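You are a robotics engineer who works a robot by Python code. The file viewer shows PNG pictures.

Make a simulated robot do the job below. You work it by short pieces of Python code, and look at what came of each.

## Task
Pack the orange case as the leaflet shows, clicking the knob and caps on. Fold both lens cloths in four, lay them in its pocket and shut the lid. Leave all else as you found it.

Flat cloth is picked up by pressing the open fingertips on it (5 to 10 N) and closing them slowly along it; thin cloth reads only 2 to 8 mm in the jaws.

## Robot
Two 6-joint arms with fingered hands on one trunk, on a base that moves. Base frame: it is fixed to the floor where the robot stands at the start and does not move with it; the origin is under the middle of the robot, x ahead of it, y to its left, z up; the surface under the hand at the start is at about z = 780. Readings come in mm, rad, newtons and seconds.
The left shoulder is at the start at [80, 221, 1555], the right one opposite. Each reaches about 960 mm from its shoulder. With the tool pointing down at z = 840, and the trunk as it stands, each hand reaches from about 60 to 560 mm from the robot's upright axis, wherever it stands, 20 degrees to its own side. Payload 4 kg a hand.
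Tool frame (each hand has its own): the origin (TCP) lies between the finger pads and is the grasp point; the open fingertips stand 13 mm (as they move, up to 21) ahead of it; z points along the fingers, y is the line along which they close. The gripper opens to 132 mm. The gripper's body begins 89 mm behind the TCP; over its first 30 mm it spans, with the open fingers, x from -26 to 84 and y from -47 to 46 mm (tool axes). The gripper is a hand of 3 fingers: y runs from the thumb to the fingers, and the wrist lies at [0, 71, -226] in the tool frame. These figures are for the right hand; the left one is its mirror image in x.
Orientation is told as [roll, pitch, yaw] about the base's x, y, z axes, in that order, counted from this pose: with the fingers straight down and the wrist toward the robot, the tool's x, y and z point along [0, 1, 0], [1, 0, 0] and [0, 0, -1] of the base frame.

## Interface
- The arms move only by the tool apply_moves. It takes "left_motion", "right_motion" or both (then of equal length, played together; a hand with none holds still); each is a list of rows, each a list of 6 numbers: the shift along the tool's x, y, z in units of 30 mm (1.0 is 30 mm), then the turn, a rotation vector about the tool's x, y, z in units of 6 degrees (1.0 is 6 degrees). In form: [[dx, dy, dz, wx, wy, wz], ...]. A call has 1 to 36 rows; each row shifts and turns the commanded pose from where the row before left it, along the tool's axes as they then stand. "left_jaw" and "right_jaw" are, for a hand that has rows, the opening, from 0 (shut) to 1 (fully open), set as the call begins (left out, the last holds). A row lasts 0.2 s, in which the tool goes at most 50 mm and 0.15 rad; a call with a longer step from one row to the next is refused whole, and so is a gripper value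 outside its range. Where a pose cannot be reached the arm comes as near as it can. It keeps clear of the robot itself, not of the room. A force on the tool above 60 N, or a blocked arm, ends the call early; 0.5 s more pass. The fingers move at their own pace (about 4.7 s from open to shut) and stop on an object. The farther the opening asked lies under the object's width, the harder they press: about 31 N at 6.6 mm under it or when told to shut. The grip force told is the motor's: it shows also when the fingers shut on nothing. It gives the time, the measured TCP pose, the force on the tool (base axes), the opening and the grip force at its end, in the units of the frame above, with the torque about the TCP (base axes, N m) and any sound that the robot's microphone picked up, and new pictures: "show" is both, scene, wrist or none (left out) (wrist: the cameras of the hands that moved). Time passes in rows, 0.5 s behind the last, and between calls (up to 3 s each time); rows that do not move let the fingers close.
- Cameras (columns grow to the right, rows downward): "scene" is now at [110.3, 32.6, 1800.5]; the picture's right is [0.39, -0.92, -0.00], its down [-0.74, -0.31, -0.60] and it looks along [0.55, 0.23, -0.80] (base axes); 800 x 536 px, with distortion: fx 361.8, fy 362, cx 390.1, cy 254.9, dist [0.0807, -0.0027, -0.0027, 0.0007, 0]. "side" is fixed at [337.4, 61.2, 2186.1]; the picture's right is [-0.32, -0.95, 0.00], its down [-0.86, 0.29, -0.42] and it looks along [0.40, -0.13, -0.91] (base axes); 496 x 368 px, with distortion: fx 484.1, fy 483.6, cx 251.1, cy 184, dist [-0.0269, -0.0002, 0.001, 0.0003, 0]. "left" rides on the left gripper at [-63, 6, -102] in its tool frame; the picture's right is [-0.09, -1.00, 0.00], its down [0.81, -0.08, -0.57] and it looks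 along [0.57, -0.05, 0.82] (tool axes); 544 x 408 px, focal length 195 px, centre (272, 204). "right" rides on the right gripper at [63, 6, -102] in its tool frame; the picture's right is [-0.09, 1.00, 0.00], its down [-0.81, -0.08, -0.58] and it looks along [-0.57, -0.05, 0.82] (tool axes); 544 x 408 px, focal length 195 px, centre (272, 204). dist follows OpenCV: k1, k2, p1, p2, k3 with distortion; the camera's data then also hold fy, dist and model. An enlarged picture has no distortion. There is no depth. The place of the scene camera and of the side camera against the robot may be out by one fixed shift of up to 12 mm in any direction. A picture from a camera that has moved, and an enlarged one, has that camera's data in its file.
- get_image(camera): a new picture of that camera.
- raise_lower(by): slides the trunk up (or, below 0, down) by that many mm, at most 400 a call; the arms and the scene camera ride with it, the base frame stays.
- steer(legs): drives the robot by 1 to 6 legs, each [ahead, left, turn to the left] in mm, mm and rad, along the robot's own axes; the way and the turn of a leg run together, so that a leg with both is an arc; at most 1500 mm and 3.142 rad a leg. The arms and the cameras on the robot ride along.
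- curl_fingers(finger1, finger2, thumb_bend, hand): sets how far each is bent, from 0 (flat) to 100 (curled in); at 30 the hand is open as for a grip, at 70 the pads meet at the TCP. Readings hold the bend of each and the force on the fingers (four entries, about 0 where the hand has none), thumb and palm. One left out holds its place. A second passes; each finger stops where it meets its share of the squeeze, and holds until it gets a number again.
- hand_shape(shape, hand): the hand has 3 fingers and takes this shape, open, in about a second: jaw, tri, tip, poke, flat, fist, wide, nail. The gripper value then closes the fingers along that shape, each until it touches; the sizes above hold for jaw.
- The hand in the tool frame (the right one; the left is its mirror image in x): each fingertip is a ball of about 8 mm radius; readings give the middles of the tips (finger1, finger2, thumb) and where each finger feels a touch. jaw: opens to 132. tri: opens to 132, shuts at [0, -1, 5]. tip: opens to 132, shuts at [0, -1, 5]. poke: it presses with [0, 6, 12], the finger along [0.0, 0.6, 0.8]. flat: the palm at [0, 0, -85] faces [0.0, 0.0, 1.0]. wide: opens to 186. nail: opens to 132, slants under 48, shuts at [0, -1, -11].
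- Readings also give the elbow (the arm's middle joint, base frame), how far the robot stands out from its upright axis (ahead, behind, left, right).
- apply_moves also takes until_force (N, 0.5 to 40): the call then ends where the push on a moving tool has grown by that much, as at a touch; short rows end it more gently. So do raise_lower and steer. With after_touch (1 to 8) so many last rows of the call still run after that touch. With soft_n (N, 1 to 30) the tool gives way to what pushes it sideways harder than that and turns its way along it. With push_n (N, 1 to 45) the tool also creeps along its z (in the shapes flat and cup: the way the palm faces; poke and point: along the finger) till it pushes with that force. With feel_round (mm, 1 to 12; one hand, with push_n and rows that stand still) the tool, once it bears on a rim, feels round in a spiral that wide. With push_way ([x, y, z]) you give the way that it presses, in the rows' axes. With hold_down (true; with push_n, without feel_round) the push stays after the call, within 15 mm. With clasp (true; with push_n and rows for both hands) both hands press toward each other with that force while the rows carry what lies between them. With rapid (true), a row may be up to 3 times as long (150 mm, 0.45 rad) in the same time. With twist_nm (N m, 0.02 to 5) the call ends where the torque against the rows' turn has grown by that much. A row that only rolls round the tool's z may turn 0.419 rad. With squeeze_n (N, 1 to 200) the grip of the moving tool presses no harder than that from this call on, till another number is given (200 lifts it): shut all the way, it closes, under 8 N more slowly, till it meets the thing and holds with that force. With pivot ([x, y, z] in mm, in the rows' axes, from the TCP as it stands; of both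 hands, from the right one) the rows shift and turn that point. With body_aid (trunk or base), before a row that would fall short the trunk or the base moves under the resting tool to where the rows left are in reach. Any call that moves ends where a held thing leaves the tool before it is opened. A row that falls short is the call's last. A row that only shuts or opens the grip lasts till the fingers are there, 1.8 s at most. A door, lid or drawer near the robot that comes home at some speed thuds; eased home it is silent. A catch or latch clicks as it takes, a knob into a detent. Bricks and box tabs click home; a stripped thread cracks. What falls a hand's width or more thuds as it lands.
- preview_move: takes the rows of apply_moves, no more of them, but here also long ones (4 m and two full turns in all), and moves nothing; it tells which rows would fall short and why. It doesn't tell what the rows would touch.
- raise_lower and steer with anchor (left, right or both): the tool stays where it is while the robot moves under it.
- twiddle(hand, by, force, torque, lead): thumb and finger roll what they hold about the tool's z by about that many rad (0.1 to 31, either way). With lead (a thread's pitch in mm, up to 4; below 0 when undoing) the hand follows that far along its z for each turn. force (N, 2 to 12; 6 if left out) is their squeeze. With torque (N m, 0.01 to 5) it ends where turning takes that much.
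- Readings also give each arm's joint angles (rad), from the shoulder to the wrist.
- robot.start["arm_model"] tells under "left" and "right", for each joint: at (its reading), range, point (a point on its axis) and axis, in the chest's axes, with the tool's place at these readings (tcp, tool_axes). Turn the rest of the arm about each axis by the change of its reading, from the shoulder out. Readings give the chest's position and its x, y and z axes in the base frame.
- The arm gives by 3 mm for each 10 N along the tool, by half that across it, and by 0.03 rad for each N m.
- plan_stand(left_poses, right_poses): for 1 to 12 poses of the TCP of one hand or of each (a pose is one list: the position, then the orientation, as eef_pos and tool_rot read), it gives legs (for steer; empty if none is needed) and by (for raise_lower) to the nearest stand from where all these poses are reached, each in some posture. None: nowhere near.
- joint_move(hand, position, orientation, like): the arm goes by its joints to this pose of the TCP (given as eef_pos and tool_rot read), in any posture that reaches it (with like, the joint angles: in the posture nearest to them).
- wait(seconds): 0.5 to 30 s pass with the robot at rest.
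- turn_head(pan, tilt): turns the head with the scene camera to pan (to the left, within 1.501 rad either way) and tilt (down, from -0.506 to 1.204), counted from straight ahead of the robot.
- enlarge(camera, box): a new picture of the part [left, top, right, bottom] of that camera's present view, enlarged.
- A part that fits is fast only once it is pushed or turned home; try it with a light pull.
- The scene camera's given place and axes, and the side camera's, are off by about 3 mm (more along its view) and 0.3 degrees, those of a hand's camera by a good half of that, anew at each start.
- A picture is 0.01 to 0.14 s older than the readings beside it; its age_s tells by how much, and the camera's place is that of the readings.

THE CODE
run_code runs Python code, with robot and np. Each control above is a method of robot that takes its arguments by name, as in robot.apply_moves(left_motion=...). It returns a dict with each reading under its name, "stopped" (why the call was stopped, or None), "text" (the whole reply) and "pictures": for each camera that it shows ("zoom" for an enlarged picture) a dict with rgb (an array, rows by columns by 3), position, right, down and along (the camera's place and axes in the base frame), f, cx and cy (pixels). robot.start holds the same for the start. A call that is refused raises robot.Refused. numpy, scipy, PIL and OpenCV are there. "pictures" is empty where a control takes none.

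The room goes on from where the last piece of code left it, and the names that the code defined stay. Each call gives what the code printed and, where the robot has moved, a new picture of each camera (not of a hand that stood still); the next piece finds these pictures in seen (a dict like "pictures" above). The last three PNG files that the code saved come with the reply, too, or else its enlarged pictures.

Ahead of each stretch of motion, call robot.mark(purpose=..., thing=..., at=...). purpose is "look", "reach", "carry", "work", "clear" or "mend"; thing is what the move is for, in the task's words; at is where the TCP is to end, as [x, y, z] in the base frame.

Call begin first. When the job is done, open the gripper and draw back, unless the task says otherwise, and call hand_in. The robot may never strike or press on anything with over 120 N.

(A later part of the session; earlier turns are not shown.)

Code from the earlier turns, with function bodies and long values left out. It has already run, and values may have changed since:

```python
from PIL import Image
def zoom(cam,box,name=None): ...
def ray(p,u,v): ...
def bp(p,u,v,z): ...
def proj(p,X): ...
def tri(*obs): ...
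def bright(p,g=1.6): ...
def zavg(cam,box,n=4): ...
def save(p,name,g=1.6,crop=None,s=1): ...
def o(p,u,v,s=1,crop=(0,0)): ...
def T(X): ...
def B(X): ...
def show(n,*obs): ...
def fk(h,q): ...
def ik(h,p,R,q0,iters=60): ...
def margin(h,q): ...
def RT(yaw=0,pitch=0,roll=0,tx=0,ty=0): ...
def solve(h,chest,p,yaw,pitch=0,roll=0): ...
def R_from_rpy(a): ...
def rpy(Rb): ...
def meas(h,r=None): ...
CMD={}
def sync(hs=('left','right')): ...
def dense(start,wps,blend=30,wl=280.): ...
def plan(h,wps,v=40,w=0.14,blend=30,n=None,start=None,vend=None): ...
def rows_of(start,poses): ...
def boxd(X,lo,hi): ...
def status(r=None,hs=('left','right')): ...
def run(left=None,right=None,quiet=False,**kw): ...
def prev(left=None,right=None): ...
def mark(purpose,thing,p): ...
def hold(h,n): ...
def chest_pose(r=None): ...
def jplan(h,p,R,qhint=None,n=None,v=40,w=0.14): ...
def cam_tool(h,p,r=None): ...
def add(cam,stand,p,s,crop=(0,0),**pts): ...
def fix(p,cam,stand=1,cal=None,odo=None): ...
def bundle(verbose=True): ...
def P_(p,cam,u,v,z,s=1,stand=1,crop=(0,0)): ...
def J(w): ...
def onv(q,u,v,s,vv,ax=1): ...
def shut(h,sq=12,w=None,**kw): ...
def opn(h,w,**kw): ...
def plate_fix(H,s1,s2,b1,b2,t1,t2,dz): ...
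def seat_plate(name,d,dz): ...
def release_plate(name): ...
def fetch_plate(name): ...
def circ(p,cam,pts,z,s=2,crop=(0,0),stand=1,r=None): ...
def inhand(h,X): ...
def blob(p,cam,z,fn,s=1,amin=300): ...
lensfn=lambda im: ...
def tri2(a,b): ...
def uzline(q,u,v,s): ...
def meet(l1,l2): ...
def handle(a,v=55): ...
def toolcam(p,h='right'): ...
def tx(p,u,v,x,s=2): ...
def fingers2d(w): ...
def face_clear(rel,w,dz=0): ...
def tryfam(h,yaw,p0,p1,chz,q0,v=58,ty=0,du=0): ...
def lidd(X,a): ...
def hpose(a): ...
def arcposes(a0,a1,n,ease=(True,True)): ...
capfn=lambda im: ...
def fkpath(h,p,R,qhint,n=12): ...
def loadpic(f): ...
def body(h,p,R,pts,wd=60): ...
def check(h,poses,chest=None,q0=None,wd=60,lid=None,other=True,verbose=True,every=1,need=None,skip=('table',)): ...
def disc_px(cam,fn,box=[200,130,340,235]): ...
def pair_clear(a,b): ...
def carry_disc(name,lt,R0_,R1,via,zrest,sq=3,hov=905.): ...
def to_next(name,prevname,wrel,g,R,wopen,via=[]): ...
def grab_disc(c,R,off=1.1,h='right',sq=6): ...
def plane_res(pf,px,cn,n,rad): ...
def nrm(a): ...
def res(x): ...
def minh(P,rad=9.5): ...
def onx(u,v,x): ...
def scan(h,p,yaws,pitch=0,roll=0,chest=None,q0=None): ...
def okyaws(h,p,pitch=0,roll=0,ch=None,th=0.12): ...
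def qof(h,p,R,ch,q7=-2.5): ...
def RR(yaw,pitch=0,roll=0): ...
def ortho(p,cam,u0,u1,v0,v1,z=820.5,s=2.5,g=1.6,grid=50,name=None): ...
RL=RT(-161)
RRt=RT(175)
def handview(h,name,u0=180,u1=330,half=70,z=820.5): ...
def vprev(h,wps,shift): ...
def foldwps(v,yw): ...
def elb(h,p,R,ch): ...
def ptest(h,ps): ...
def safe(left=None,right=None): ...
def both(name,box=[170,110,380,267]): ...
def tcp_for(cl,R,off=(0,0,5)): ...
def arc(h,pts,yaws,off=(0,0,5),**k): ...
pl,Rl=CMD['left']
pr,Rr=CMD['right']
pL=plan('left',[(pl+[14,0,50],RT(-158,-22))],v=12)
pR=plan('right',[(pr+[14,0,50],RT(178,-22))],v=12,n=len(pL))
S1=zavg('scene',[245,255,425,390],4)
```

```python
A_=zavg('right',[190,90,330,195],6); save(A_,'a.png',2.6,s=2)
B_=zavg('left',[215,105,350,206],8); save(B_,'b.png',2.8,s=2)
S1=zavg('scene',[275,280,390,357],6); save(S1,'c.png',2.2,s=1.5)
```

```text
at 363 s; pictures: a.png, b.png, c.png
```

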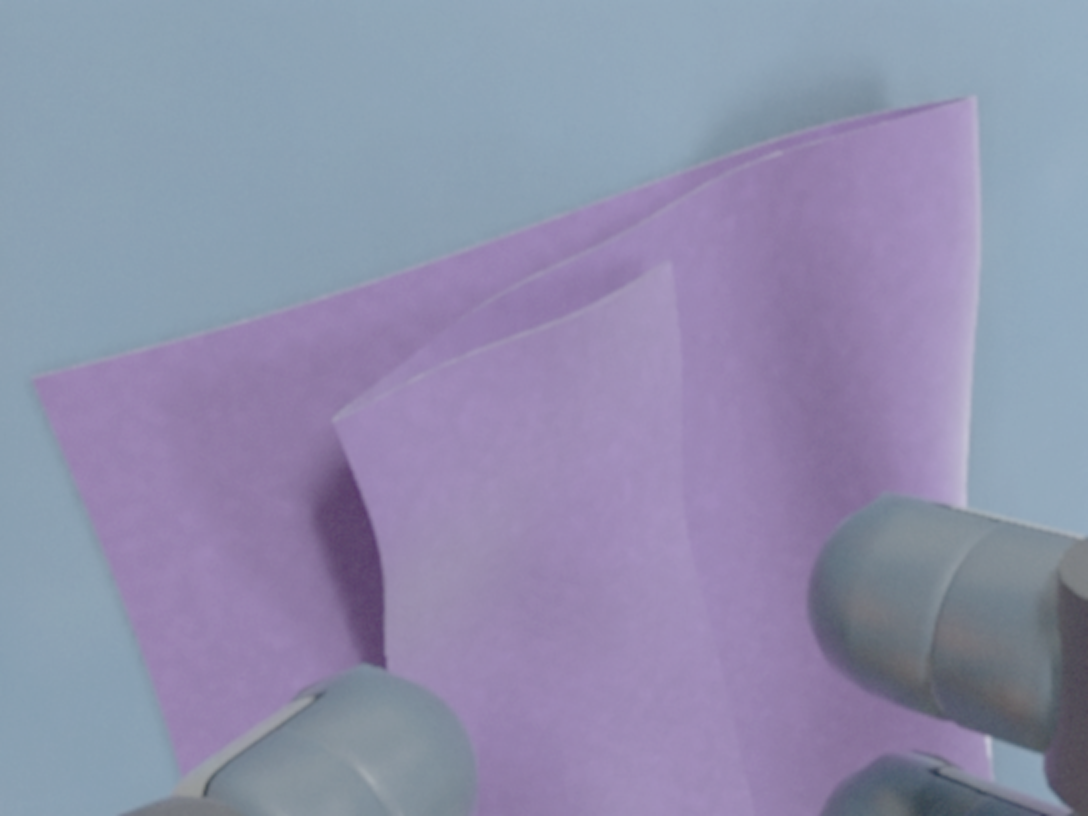

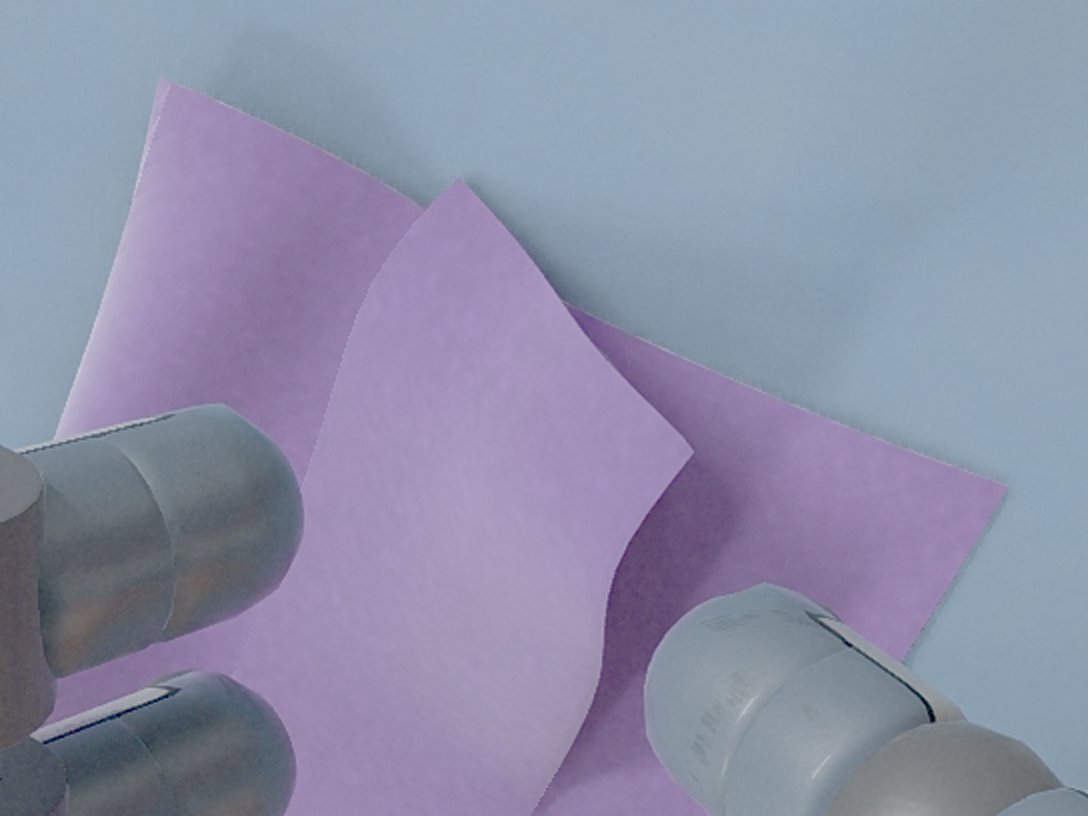

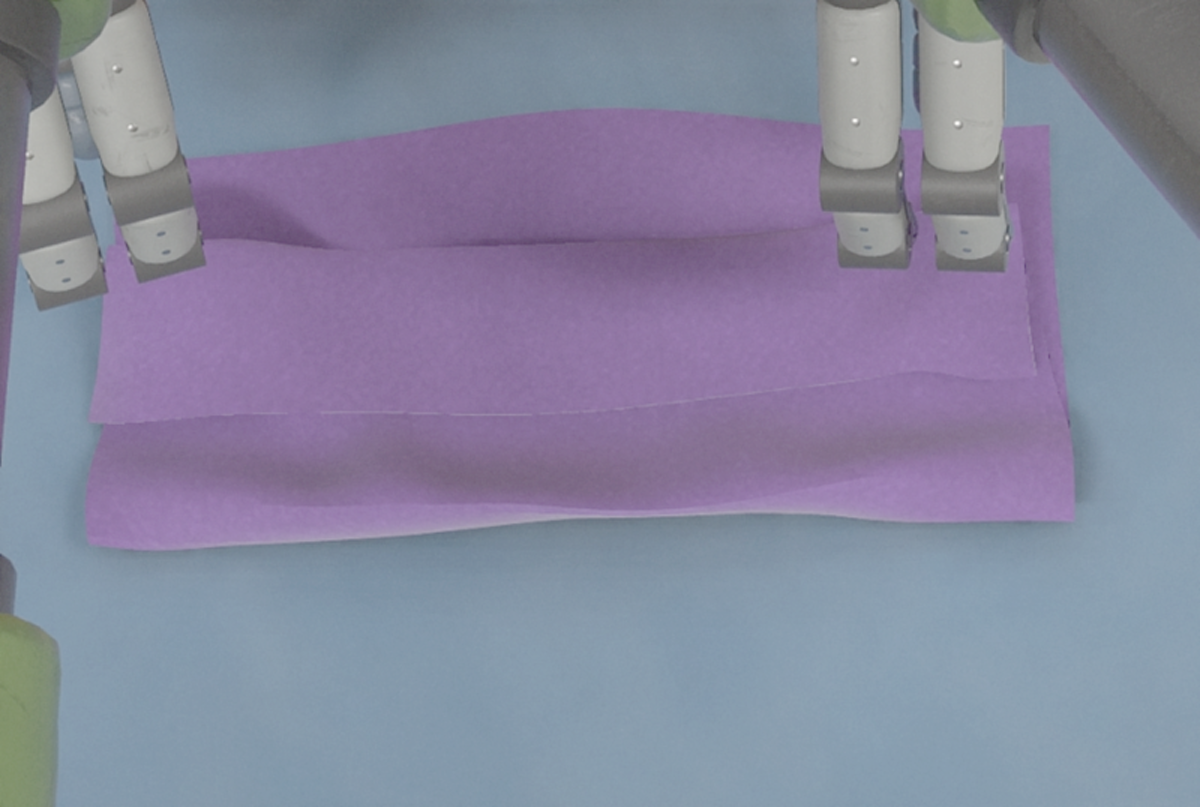

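```python
for nm,a,s in (('far R',(35,379),(1049,126)),('fold R',(975,97),(1075,521)),('apex R',(334,419),(1016,203)),('hem R',(668,262),(1035,375))):
    print(nm,tri2((A_,'right',1,*a,2),(S1,'scene',1,*s,1.5)))
for nm,a,s in (('fold L',(163,81),(87,543)),('hem L',(461,179),(91,422))):
    print(nm,tri2((B_,'left',1,*a,2),(S1,'scene',1,*s,1.5)))
print('far L',P_(B_,'left',1007,486,819.5,2),[P_(B_,'left',693,452,z,2).round() for z in (820,830,840)])
print([P_(A_,'right',975,97,z,2).round() for z in (820,830,840)],[P_(A_,'right',35,379,z,2).round() for z in (819,)])
```

```text
far R (array([428.62, -57.66, 815.52]), [0.5, 0.5])
fold R (array([318.73, -67.03, 825.47]), [0.5, 0.5])
apex R (array([401.01, -50.4 , 831.34]), [0.7, 0.7])
hem R (array([357.67, -56.03, 822.21]), [0.6, 0.6])
fold L (array([313.18, 180.16, 826.1 ]), [2.0, 2.0])
hem L (array([347.06, 186.5 , 817.11]), [1.7, 1.7])
far L [418.89 189.64 819.5 ] [array([388., 174., 820.]), array([388., 177., 830.]), array([389., 180., 840.])]
[array([315., -67., 820.]), array([322., -68., 830.]), array([328., -70., 840.])] [array([428., -59., 819.])]
at 363 s; pictures: none, as the robot has not moved
```

```python
RL=RT(-160); RRt=RT(180)
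gL=np.array([323.,163,836]); gR=np.array([326.,-45,836])
pL=plan('left',[(gL+[8,0,48],RT(-160,-4)),(gL+[0,0,22],RL)],blend=15,v=30); pR=plan('right',[(gR+[8,0,48],RT(180,-4)),(gR+[0,0,22],RRt)],blend=15,v=30,n=len(pL))
check('left',pL,wd=26,other=False,need=8); check('right',pR,wd=26,other=False,need=8); safe(pL,pR)
mark('mend','purple lens cloth',gR); r=run(pL,pR,left_jaw=J(24),right_jaw=J(24))
Image.fromarray(np.hstack([handview('left',None,z=826),handview('right',None,z=826)])).save('a.png')
```

```text
left 5 rows; ikerr 0.0 margin 0.17 dq 0.18 {'table': (22, 'tip')} q [ 0.08 -0.42  0.    1.82 -0.26 -0.74 -2.74]
right 5 rows; ikerr 0.0 margin 0.62 dq 0.13 {'table': (22, 'tip')} q [-0.91 -0.07  0.    1.53 -0.62 -1.07 -2.03]
left at [322.39 162.91 855.8 ] cmd-err [-0.61 -0.09 -2.2 ] [-0.15  0.07 -0.31] F [ 0.39 -0.43  0.1 ] w 25.6 g 0.0
right at [326.87 -44.56 854.6 ] cmd-err [ 0.87  0.44 -3.4 ] [-0.52  0.29  0.09] F [ 0.32 -0.31  0.3 ] w 25.6 g 0.1
t 364.1 chest z 1537.5 stopped: None ["left joints allow a turn about the tool's z of: [0.0, -2.094]", "right joints allow a turn about the tool's z of: [1.745, -0.698]"]
at 364 s; pictures: scene, right, left, side, a.png
```

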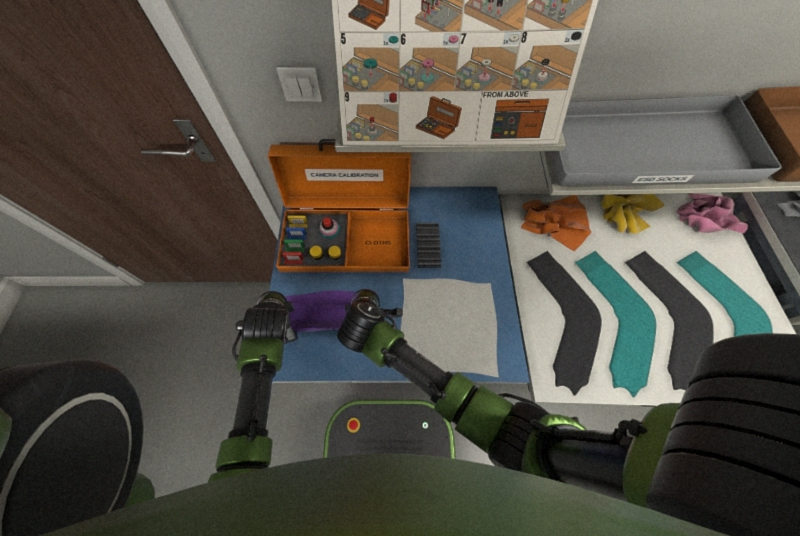

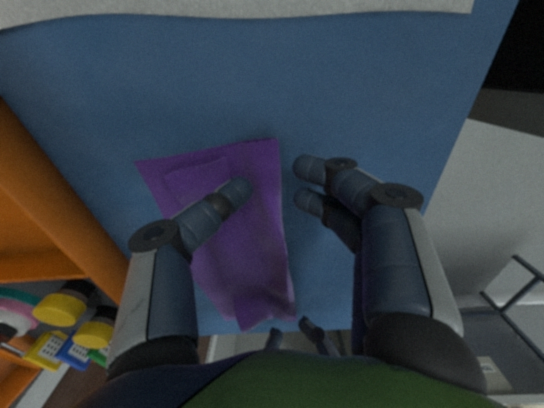

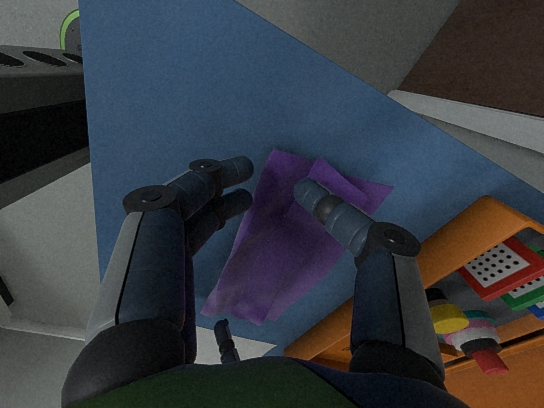

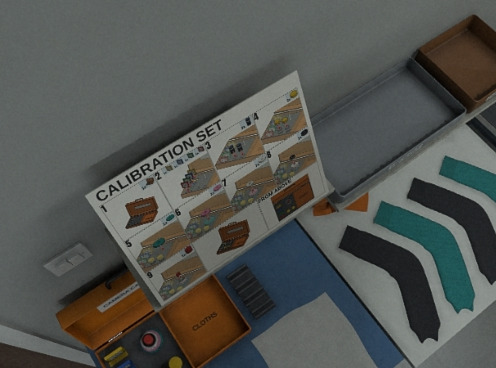

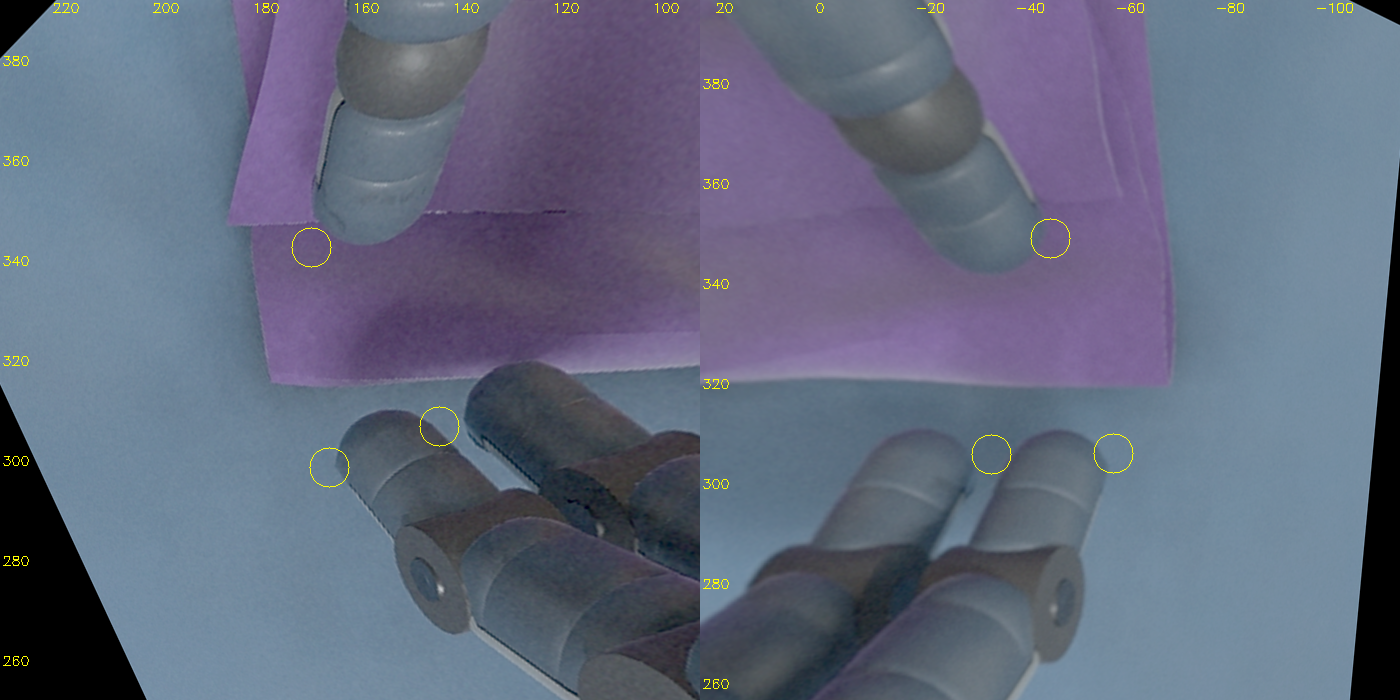

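```python
gL=np.array([321.,161.5,840]); gR=np.array([325.5,-45,840.5])
pL=plan('left',[(gL,RL)],v=7,blend=0); pR=plan('right',[(gR,RRt)],v=7,blend=0,n=len(pL)); safe(pL,pR)
run(pL,pR,quiet=True)
r=run(hold('left',2),hold('right',2),push_n=4,quiet=True)
r=run(hold('left',7),hold('right',7),push_n=4,left_jaw=0.0,right_jaw=0.0,squeeze_n=14); print(r['left_fingertips'],r['right_fingertips'])
both('a.png')
```

```text
left at [319.83 160.34 836.5 ] cmd-err [-0.2  -0.67  0.7 ] [0. 0. 0.] F [-0.3  -3.04  4.  ] w 0.0 g 14.0
right at [325.57 -44.69 835.8 ] cmd-err [-0.41  0.02  0.7 ] [-0.    0.11 -0.  ] F [-0.53 -0.36  4.  ] w 0.0 g 13.8
t 369.3 chest z 1537.5 stopped: None ["left joints allow a turn about the tool's z of: [0.0, -2.269]", "right joints allow a turn about the tool's z of: [5.411, -0.698]"]
[[-11.6, 1.2, 4.8], [12.2, 3.9, 6.2], [0.2, -5.7, 2.6]] [[12.3, 5.8, 4.5], [-11.3, 6.4, 5.8], [0.2, -9.3, 4.5]]
at 369 s; pictures: scene, right, left, side, a.png
```

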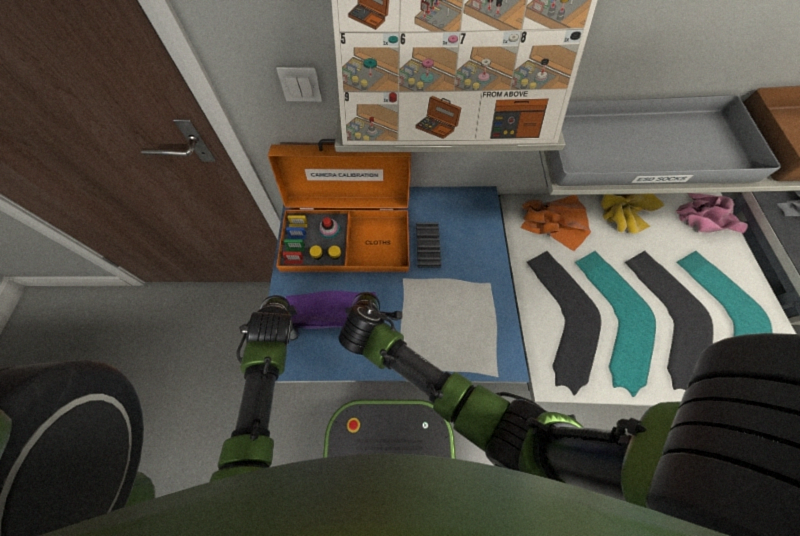

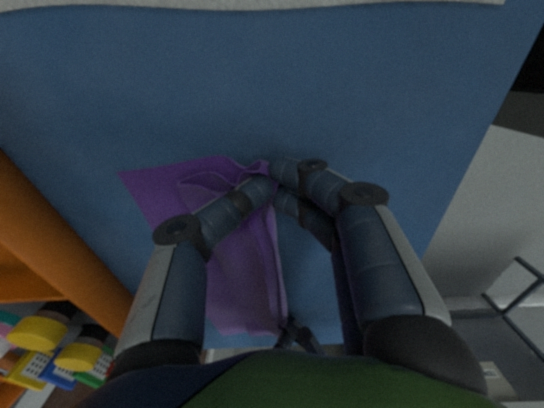

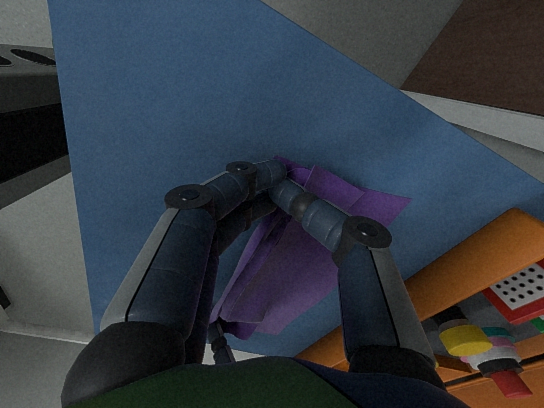

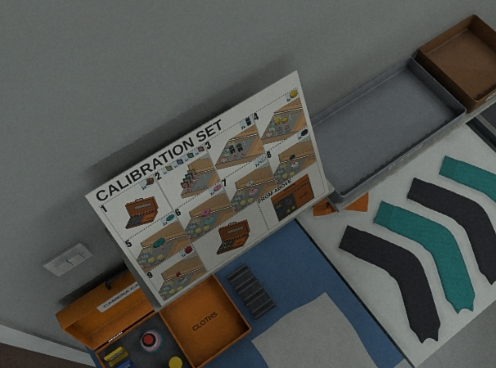

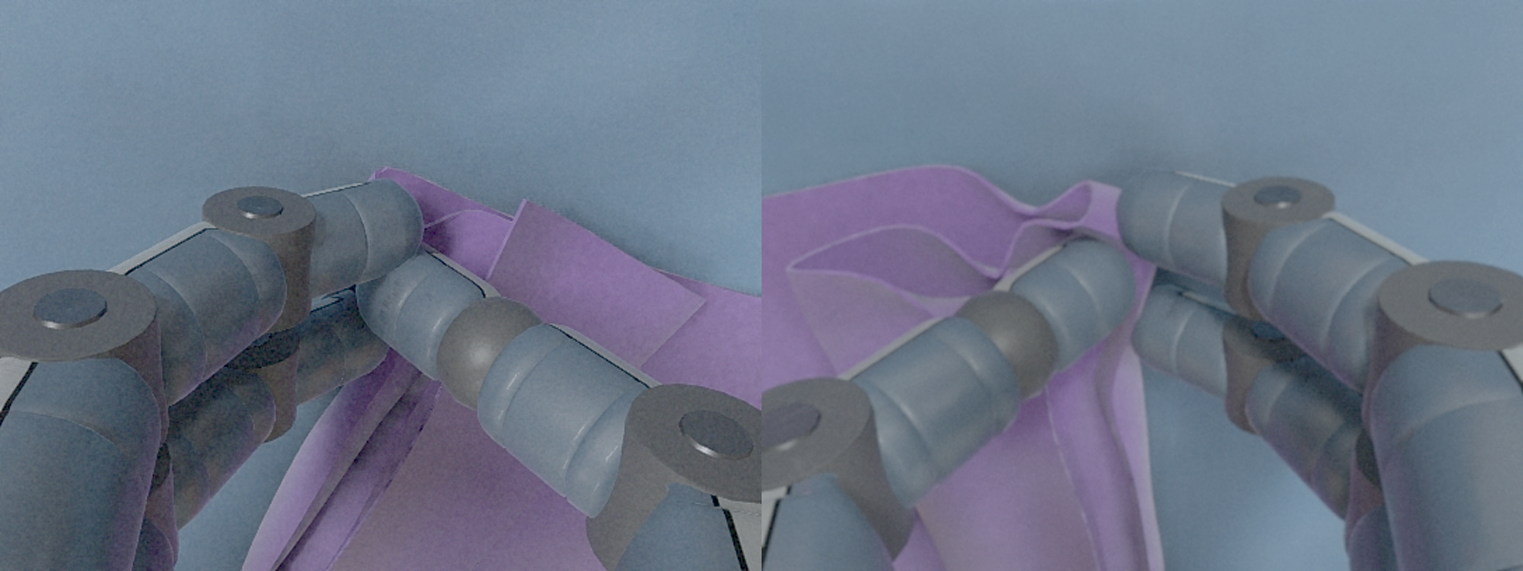

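```python
pL=plan('left',[(np.array([325,160,860.]),RL),(np.array([340,160,895.]),RL)],v=13,blend=10); pR=plan('right',[(np.array([330,-44.5,860.]),RRt),(np.array([345,-44.5,895.]),RRt)],v=13,blend=10,n=len(pL)); safe(pL,pR)
r=run(pL,pR)
both('a.png',[140,80,410,282])
S1=zavg('scene',[245,255,425,390],4); save(S1,'c.png',2)
```

```text
left at [340.73 160.68 893.  ] cmd-err [ 0.73  0.68 -2.  ] [-0.2   0.05  0.2 ] F [ 0.23 -0.28 -0.6 ] w 0.0 g 13.6
right at [345.22 -44.7  893.7 ] cmd-err [ 0.22 -0.2  -1.3 ] [ 0.   -0.    0.09] F [-0.15 -0.16 -0.4 ] w 0.0 g 14.1
t 371.3 chest z 1537.5 stopped: None ["left joints allow a turn about the tool's z of: [0.0, -1.92]", "right joints allow a turn about the tool's z of: [1.571, -0.524]"]
at 372 s; pictures: scene, right, left, side, a.png, c.png
```

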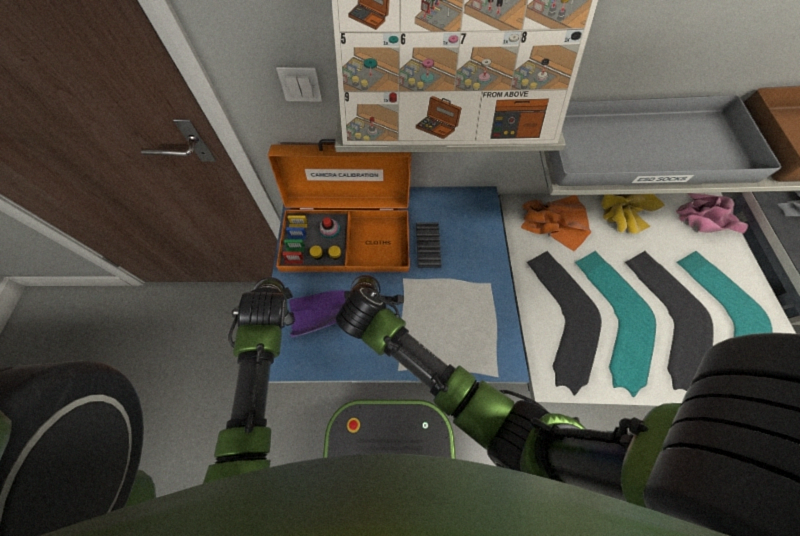

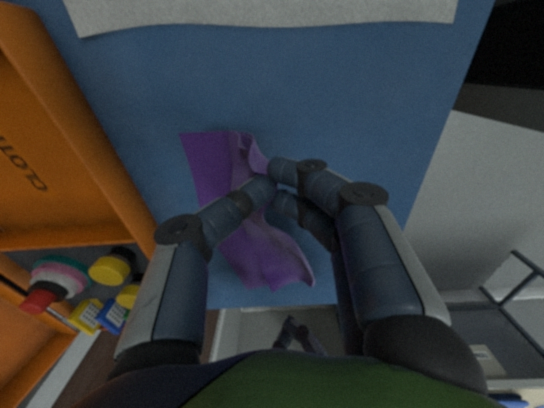

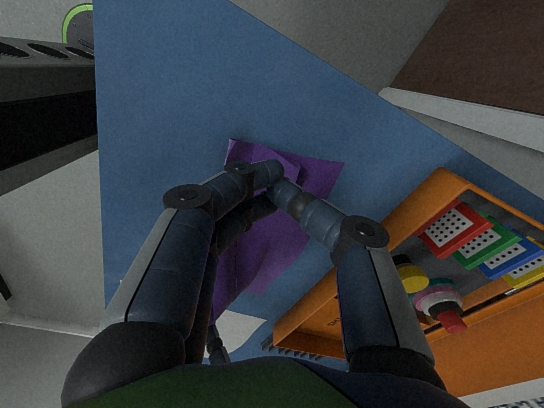

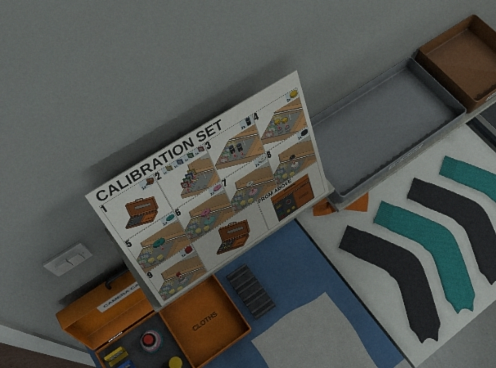

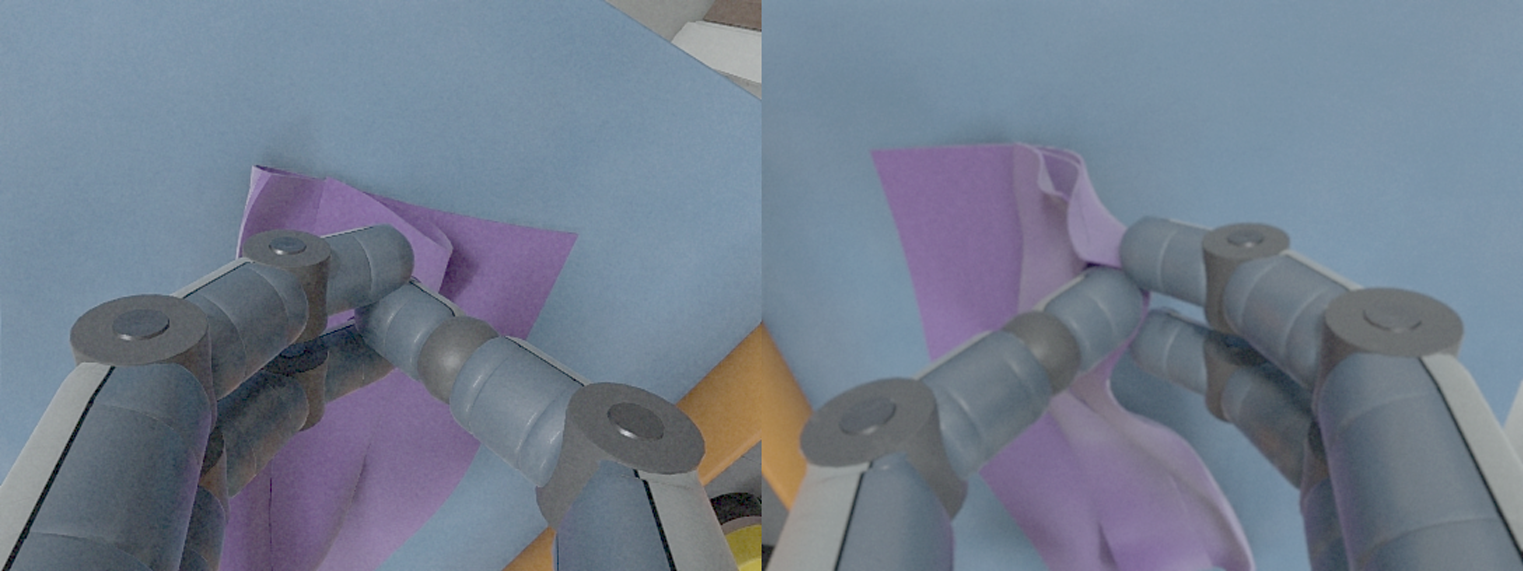

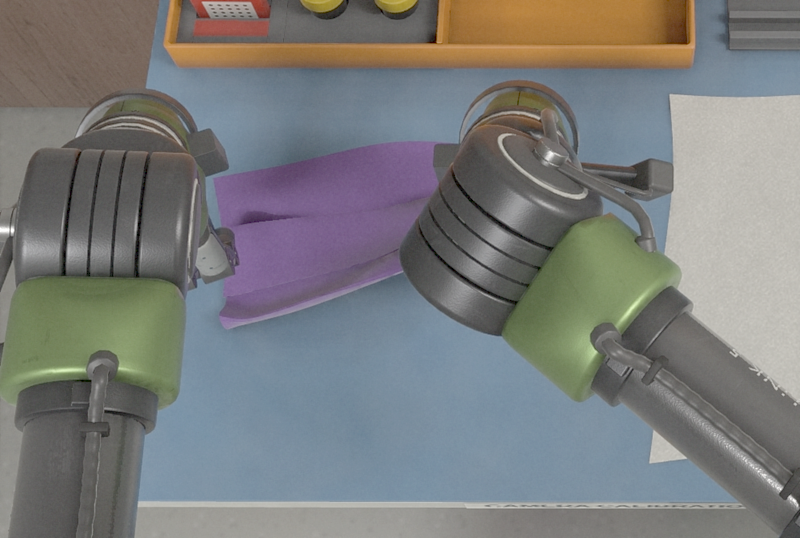

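```python
pl,Rl=CMD['left']
r=run(left=plan('left',[(np.array([318,152,872.]),RL)],v=8,blend=0),left_jaw=J(36))
B_=zavg('left',[190,105,350,225],8); save(B_,'a.png',2.8,s=2)
A_=zavg('right',[215,215,345,312],8); save(A_,'b.png',2.8,s=2)
handview('left','c.png',z=824)
```

```text
left at [318.7  152.84 869.8 ] cmd-err [ 0.7   0.84 -2.2 ] [-0.2   0.05  0.09] F [0.5  0.27 0.5 ] w 35.6 g 0.1
t 373.7 chest z 1537.5 stopped: None ["left joints allow a turn about the tool's z of: [0.175, -1.92]"]
at 374 s; pictures: scene, left, side, a.png, b.png, c.png
```

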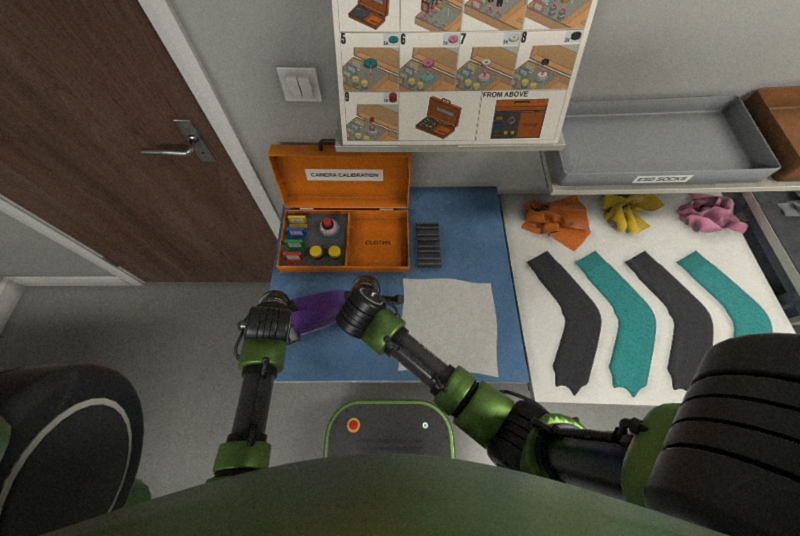

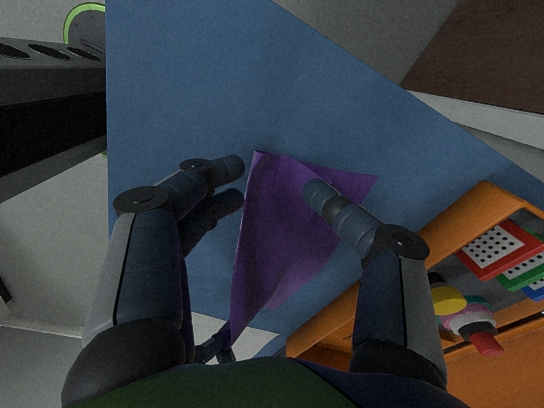

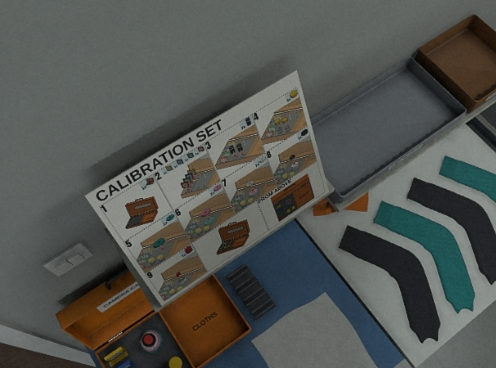

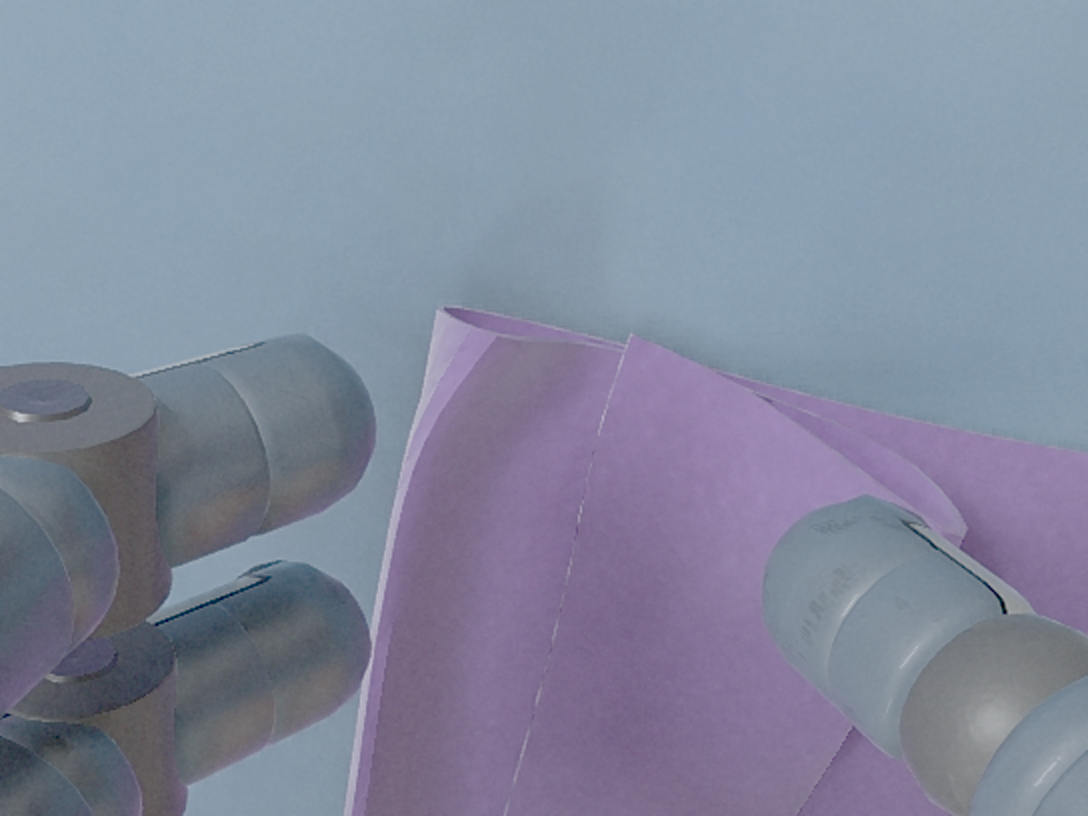

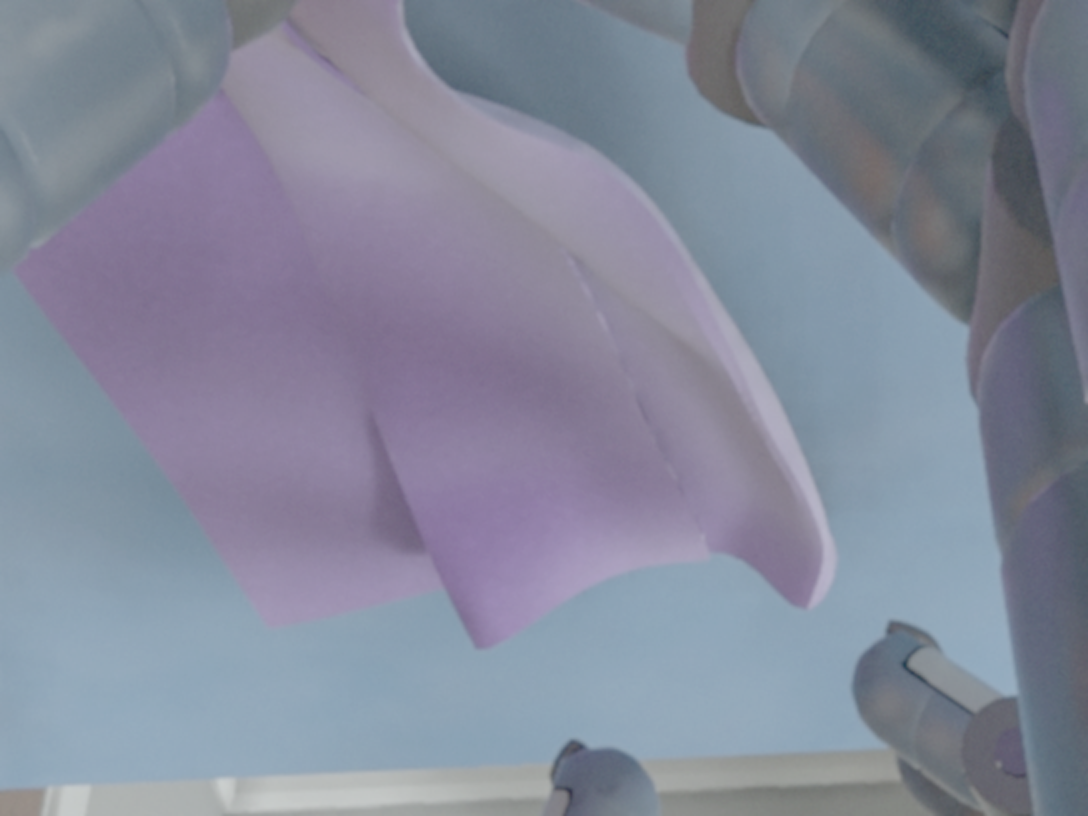

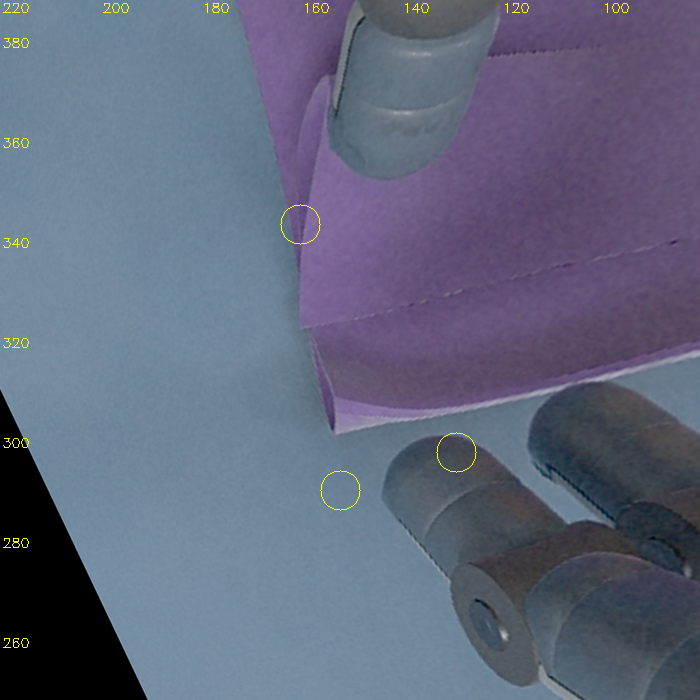

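```python
for nm,a,b in (('top',(808,606),(497,337)),('top2',(808,606),(470,325)),('base',(835,560),(440,308)),('hem corner',(706,552),(631,335)),('hem apex',(484,648),(967,530))):
    print(nm,tri2((A_,'right',1,*a,2),(B_,'left',1,*b,2)))
print('far',P_(A_,'right',272,627,819,2), P_(seen['left'],'left',377,176,819))
```

```text
top (array([306.79, 158.96, 833.16]), [1.7, 1.7])
top2 (array([305.2 , 159.04, 832.86]), [0.1, 0.1])
base (array([300.72, 156.68, 826.01]), [1.5, 1.5])
hem corner (array([322.77, 161.33, 820.28]), [1.5, 1.5])
hem apex (array([364.01, 162.59, 836.66]), [2.4, 2.4])
far [404.03 179.32 819.  ] [407.69 178.84 819.  ]
at 374 s; pictures: none, as the robot has not moved
```

```python
RL=RT(-163); y=RL[:,1]
th=np.array([327.,146.,0]); gL=th+y*20.5; gL[2]=840; print(gL,gL+y*19.5+RL[:,0]*12,gL+y*19.5-RL[:,0]*12)
pL=plan('left',[(gL+[0,0,14],RL),(gL,RL)],v=8,blend=5); safe(pL); check('left',pL,wd=26,other=False)
run(pL,left_jaw=J(22),quiet=True)
r=run(hold('left',3),push_n=6)
both('b.png')
p0=CMD['left'][0]
r=run([(p0-y*d,RL) for d in (4,8,11,13,13.5,13.5,13.5,13.5)],push_n=6,left_jaw=0.0,squeeze_n=14); print(r['left_fingertips'])
B_=zavg('left',[200,120,340,225],6); save(B_,'a.png',2.8,s=2)
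A_=zavg('right',[235,245,335,320],6); save(A_,'b.png',2.8,s=2)
```

```text
[307.4  140.01 840.  ] [292.26 122.83 840.  ] [285.24 145.78 840.  ]
left 7 rows; ikerr 0.0 margin 0.32 dq 0.02 {'table': (4, 'tip')} q [-0.01 -0.44  0.    1.78 -0.31 -0.68 -2.66]
left at [309.01 140.53 835.7 ] cmd-err [ 1.61  0.52 -4.3 ] [-0.08 -0.14 -0.01] F [0.  0.  7.5] w 23.6 g 0.1
t 376.3 chest z 1537.6 stopped: None ["left joints allow a turn about the tool's z of: [0.175, -2.269]"]
left at [320.39 144.28 836.  ] cmd-err [-1.53 -0.19  0.3 ] [-0.25  0.22  0.11] F [-0.98 -1.17  3.4 ] w 0.0 g 14.3
t 378.4 chest z 1537.5 stopped: None ["left joints allow a turn about the tool's z of: [0.0, -2.269]"]
[[-12.5, 7.4, 5.1], [12.1, 7.1, 5.1], [-0.4, -3.5, 3.0]]
at 378 s; pictures: scene, left, side, a.png, b.png
```

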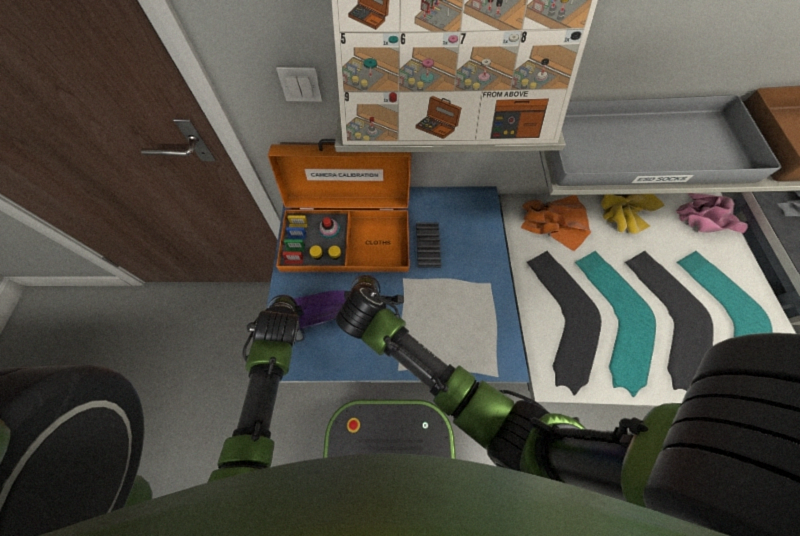

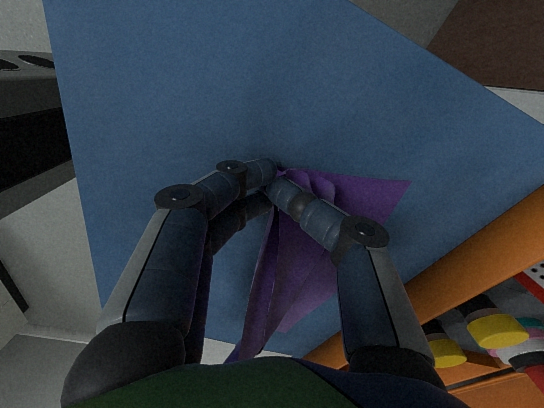

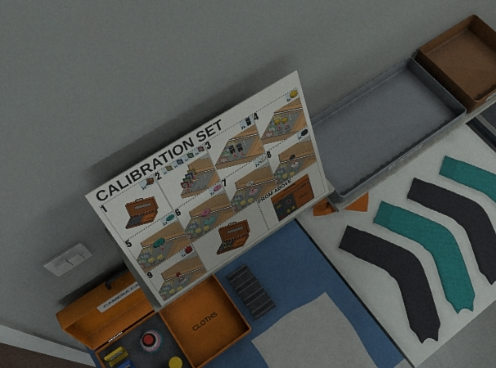

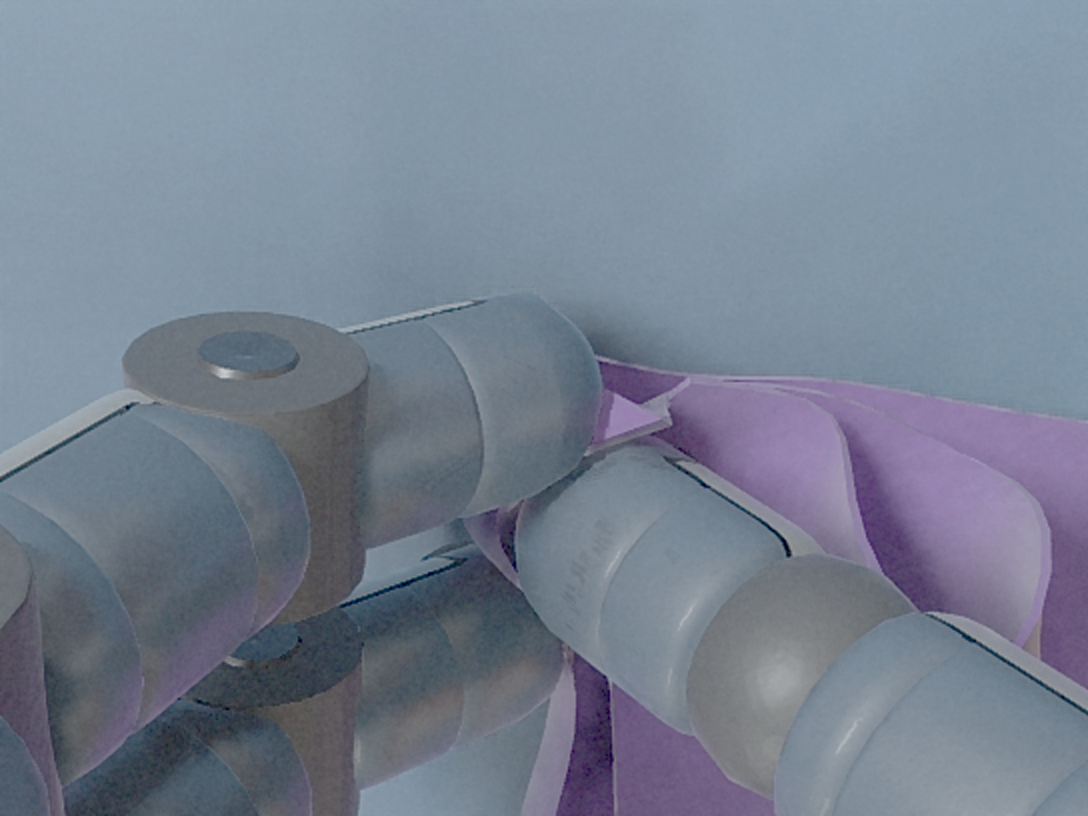

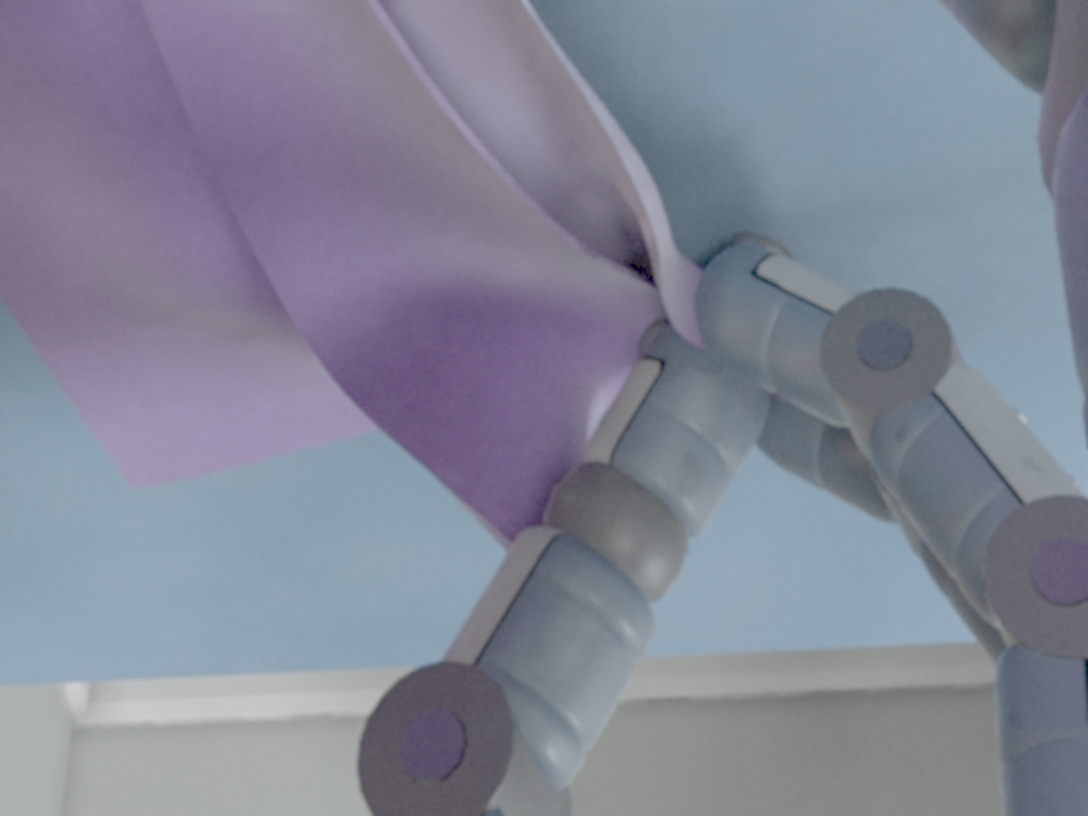

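```python
RL=RT(-160)
pL=plan('left',[(np.array([328,150,862.]),RT(-162)),(np.array([350,156,905.]),RL)],v=13,blend=10); pR=plan('right',[(np.array([350,-44.5,905.]),RRt)],v=13,blend=10,n=len(pL)); safe(pL,pR)
r=run(pL,pR)
both('a.png',[140,80,410,282])
```

```text
left at [350.86 155.82 903.8 ] cmd-err [ 0.86 -0.18 -1.2 ] [ 0.16  0.06 -0.08] F [-0.04 -0.82 -0.7 ] w 0.0 g 13.6
right at [350.54 -45.06 903.6 ] cmd-err [ 0.54 -0.56 -1.4 ] [-0.   -0.    0.09] F [ 0.17 -0.47 -0.4 ] w 0.0 g 14.0
t 380.6 chest z 1537.5 stopped: None ["left joints allow a turn about the tool's z of: [0.175, -1.745]", "right joints allow a turn about the tool's z of: [1.396, -0.524]"]
at 381 s; pictures: scene, right, left, side, a.png
```

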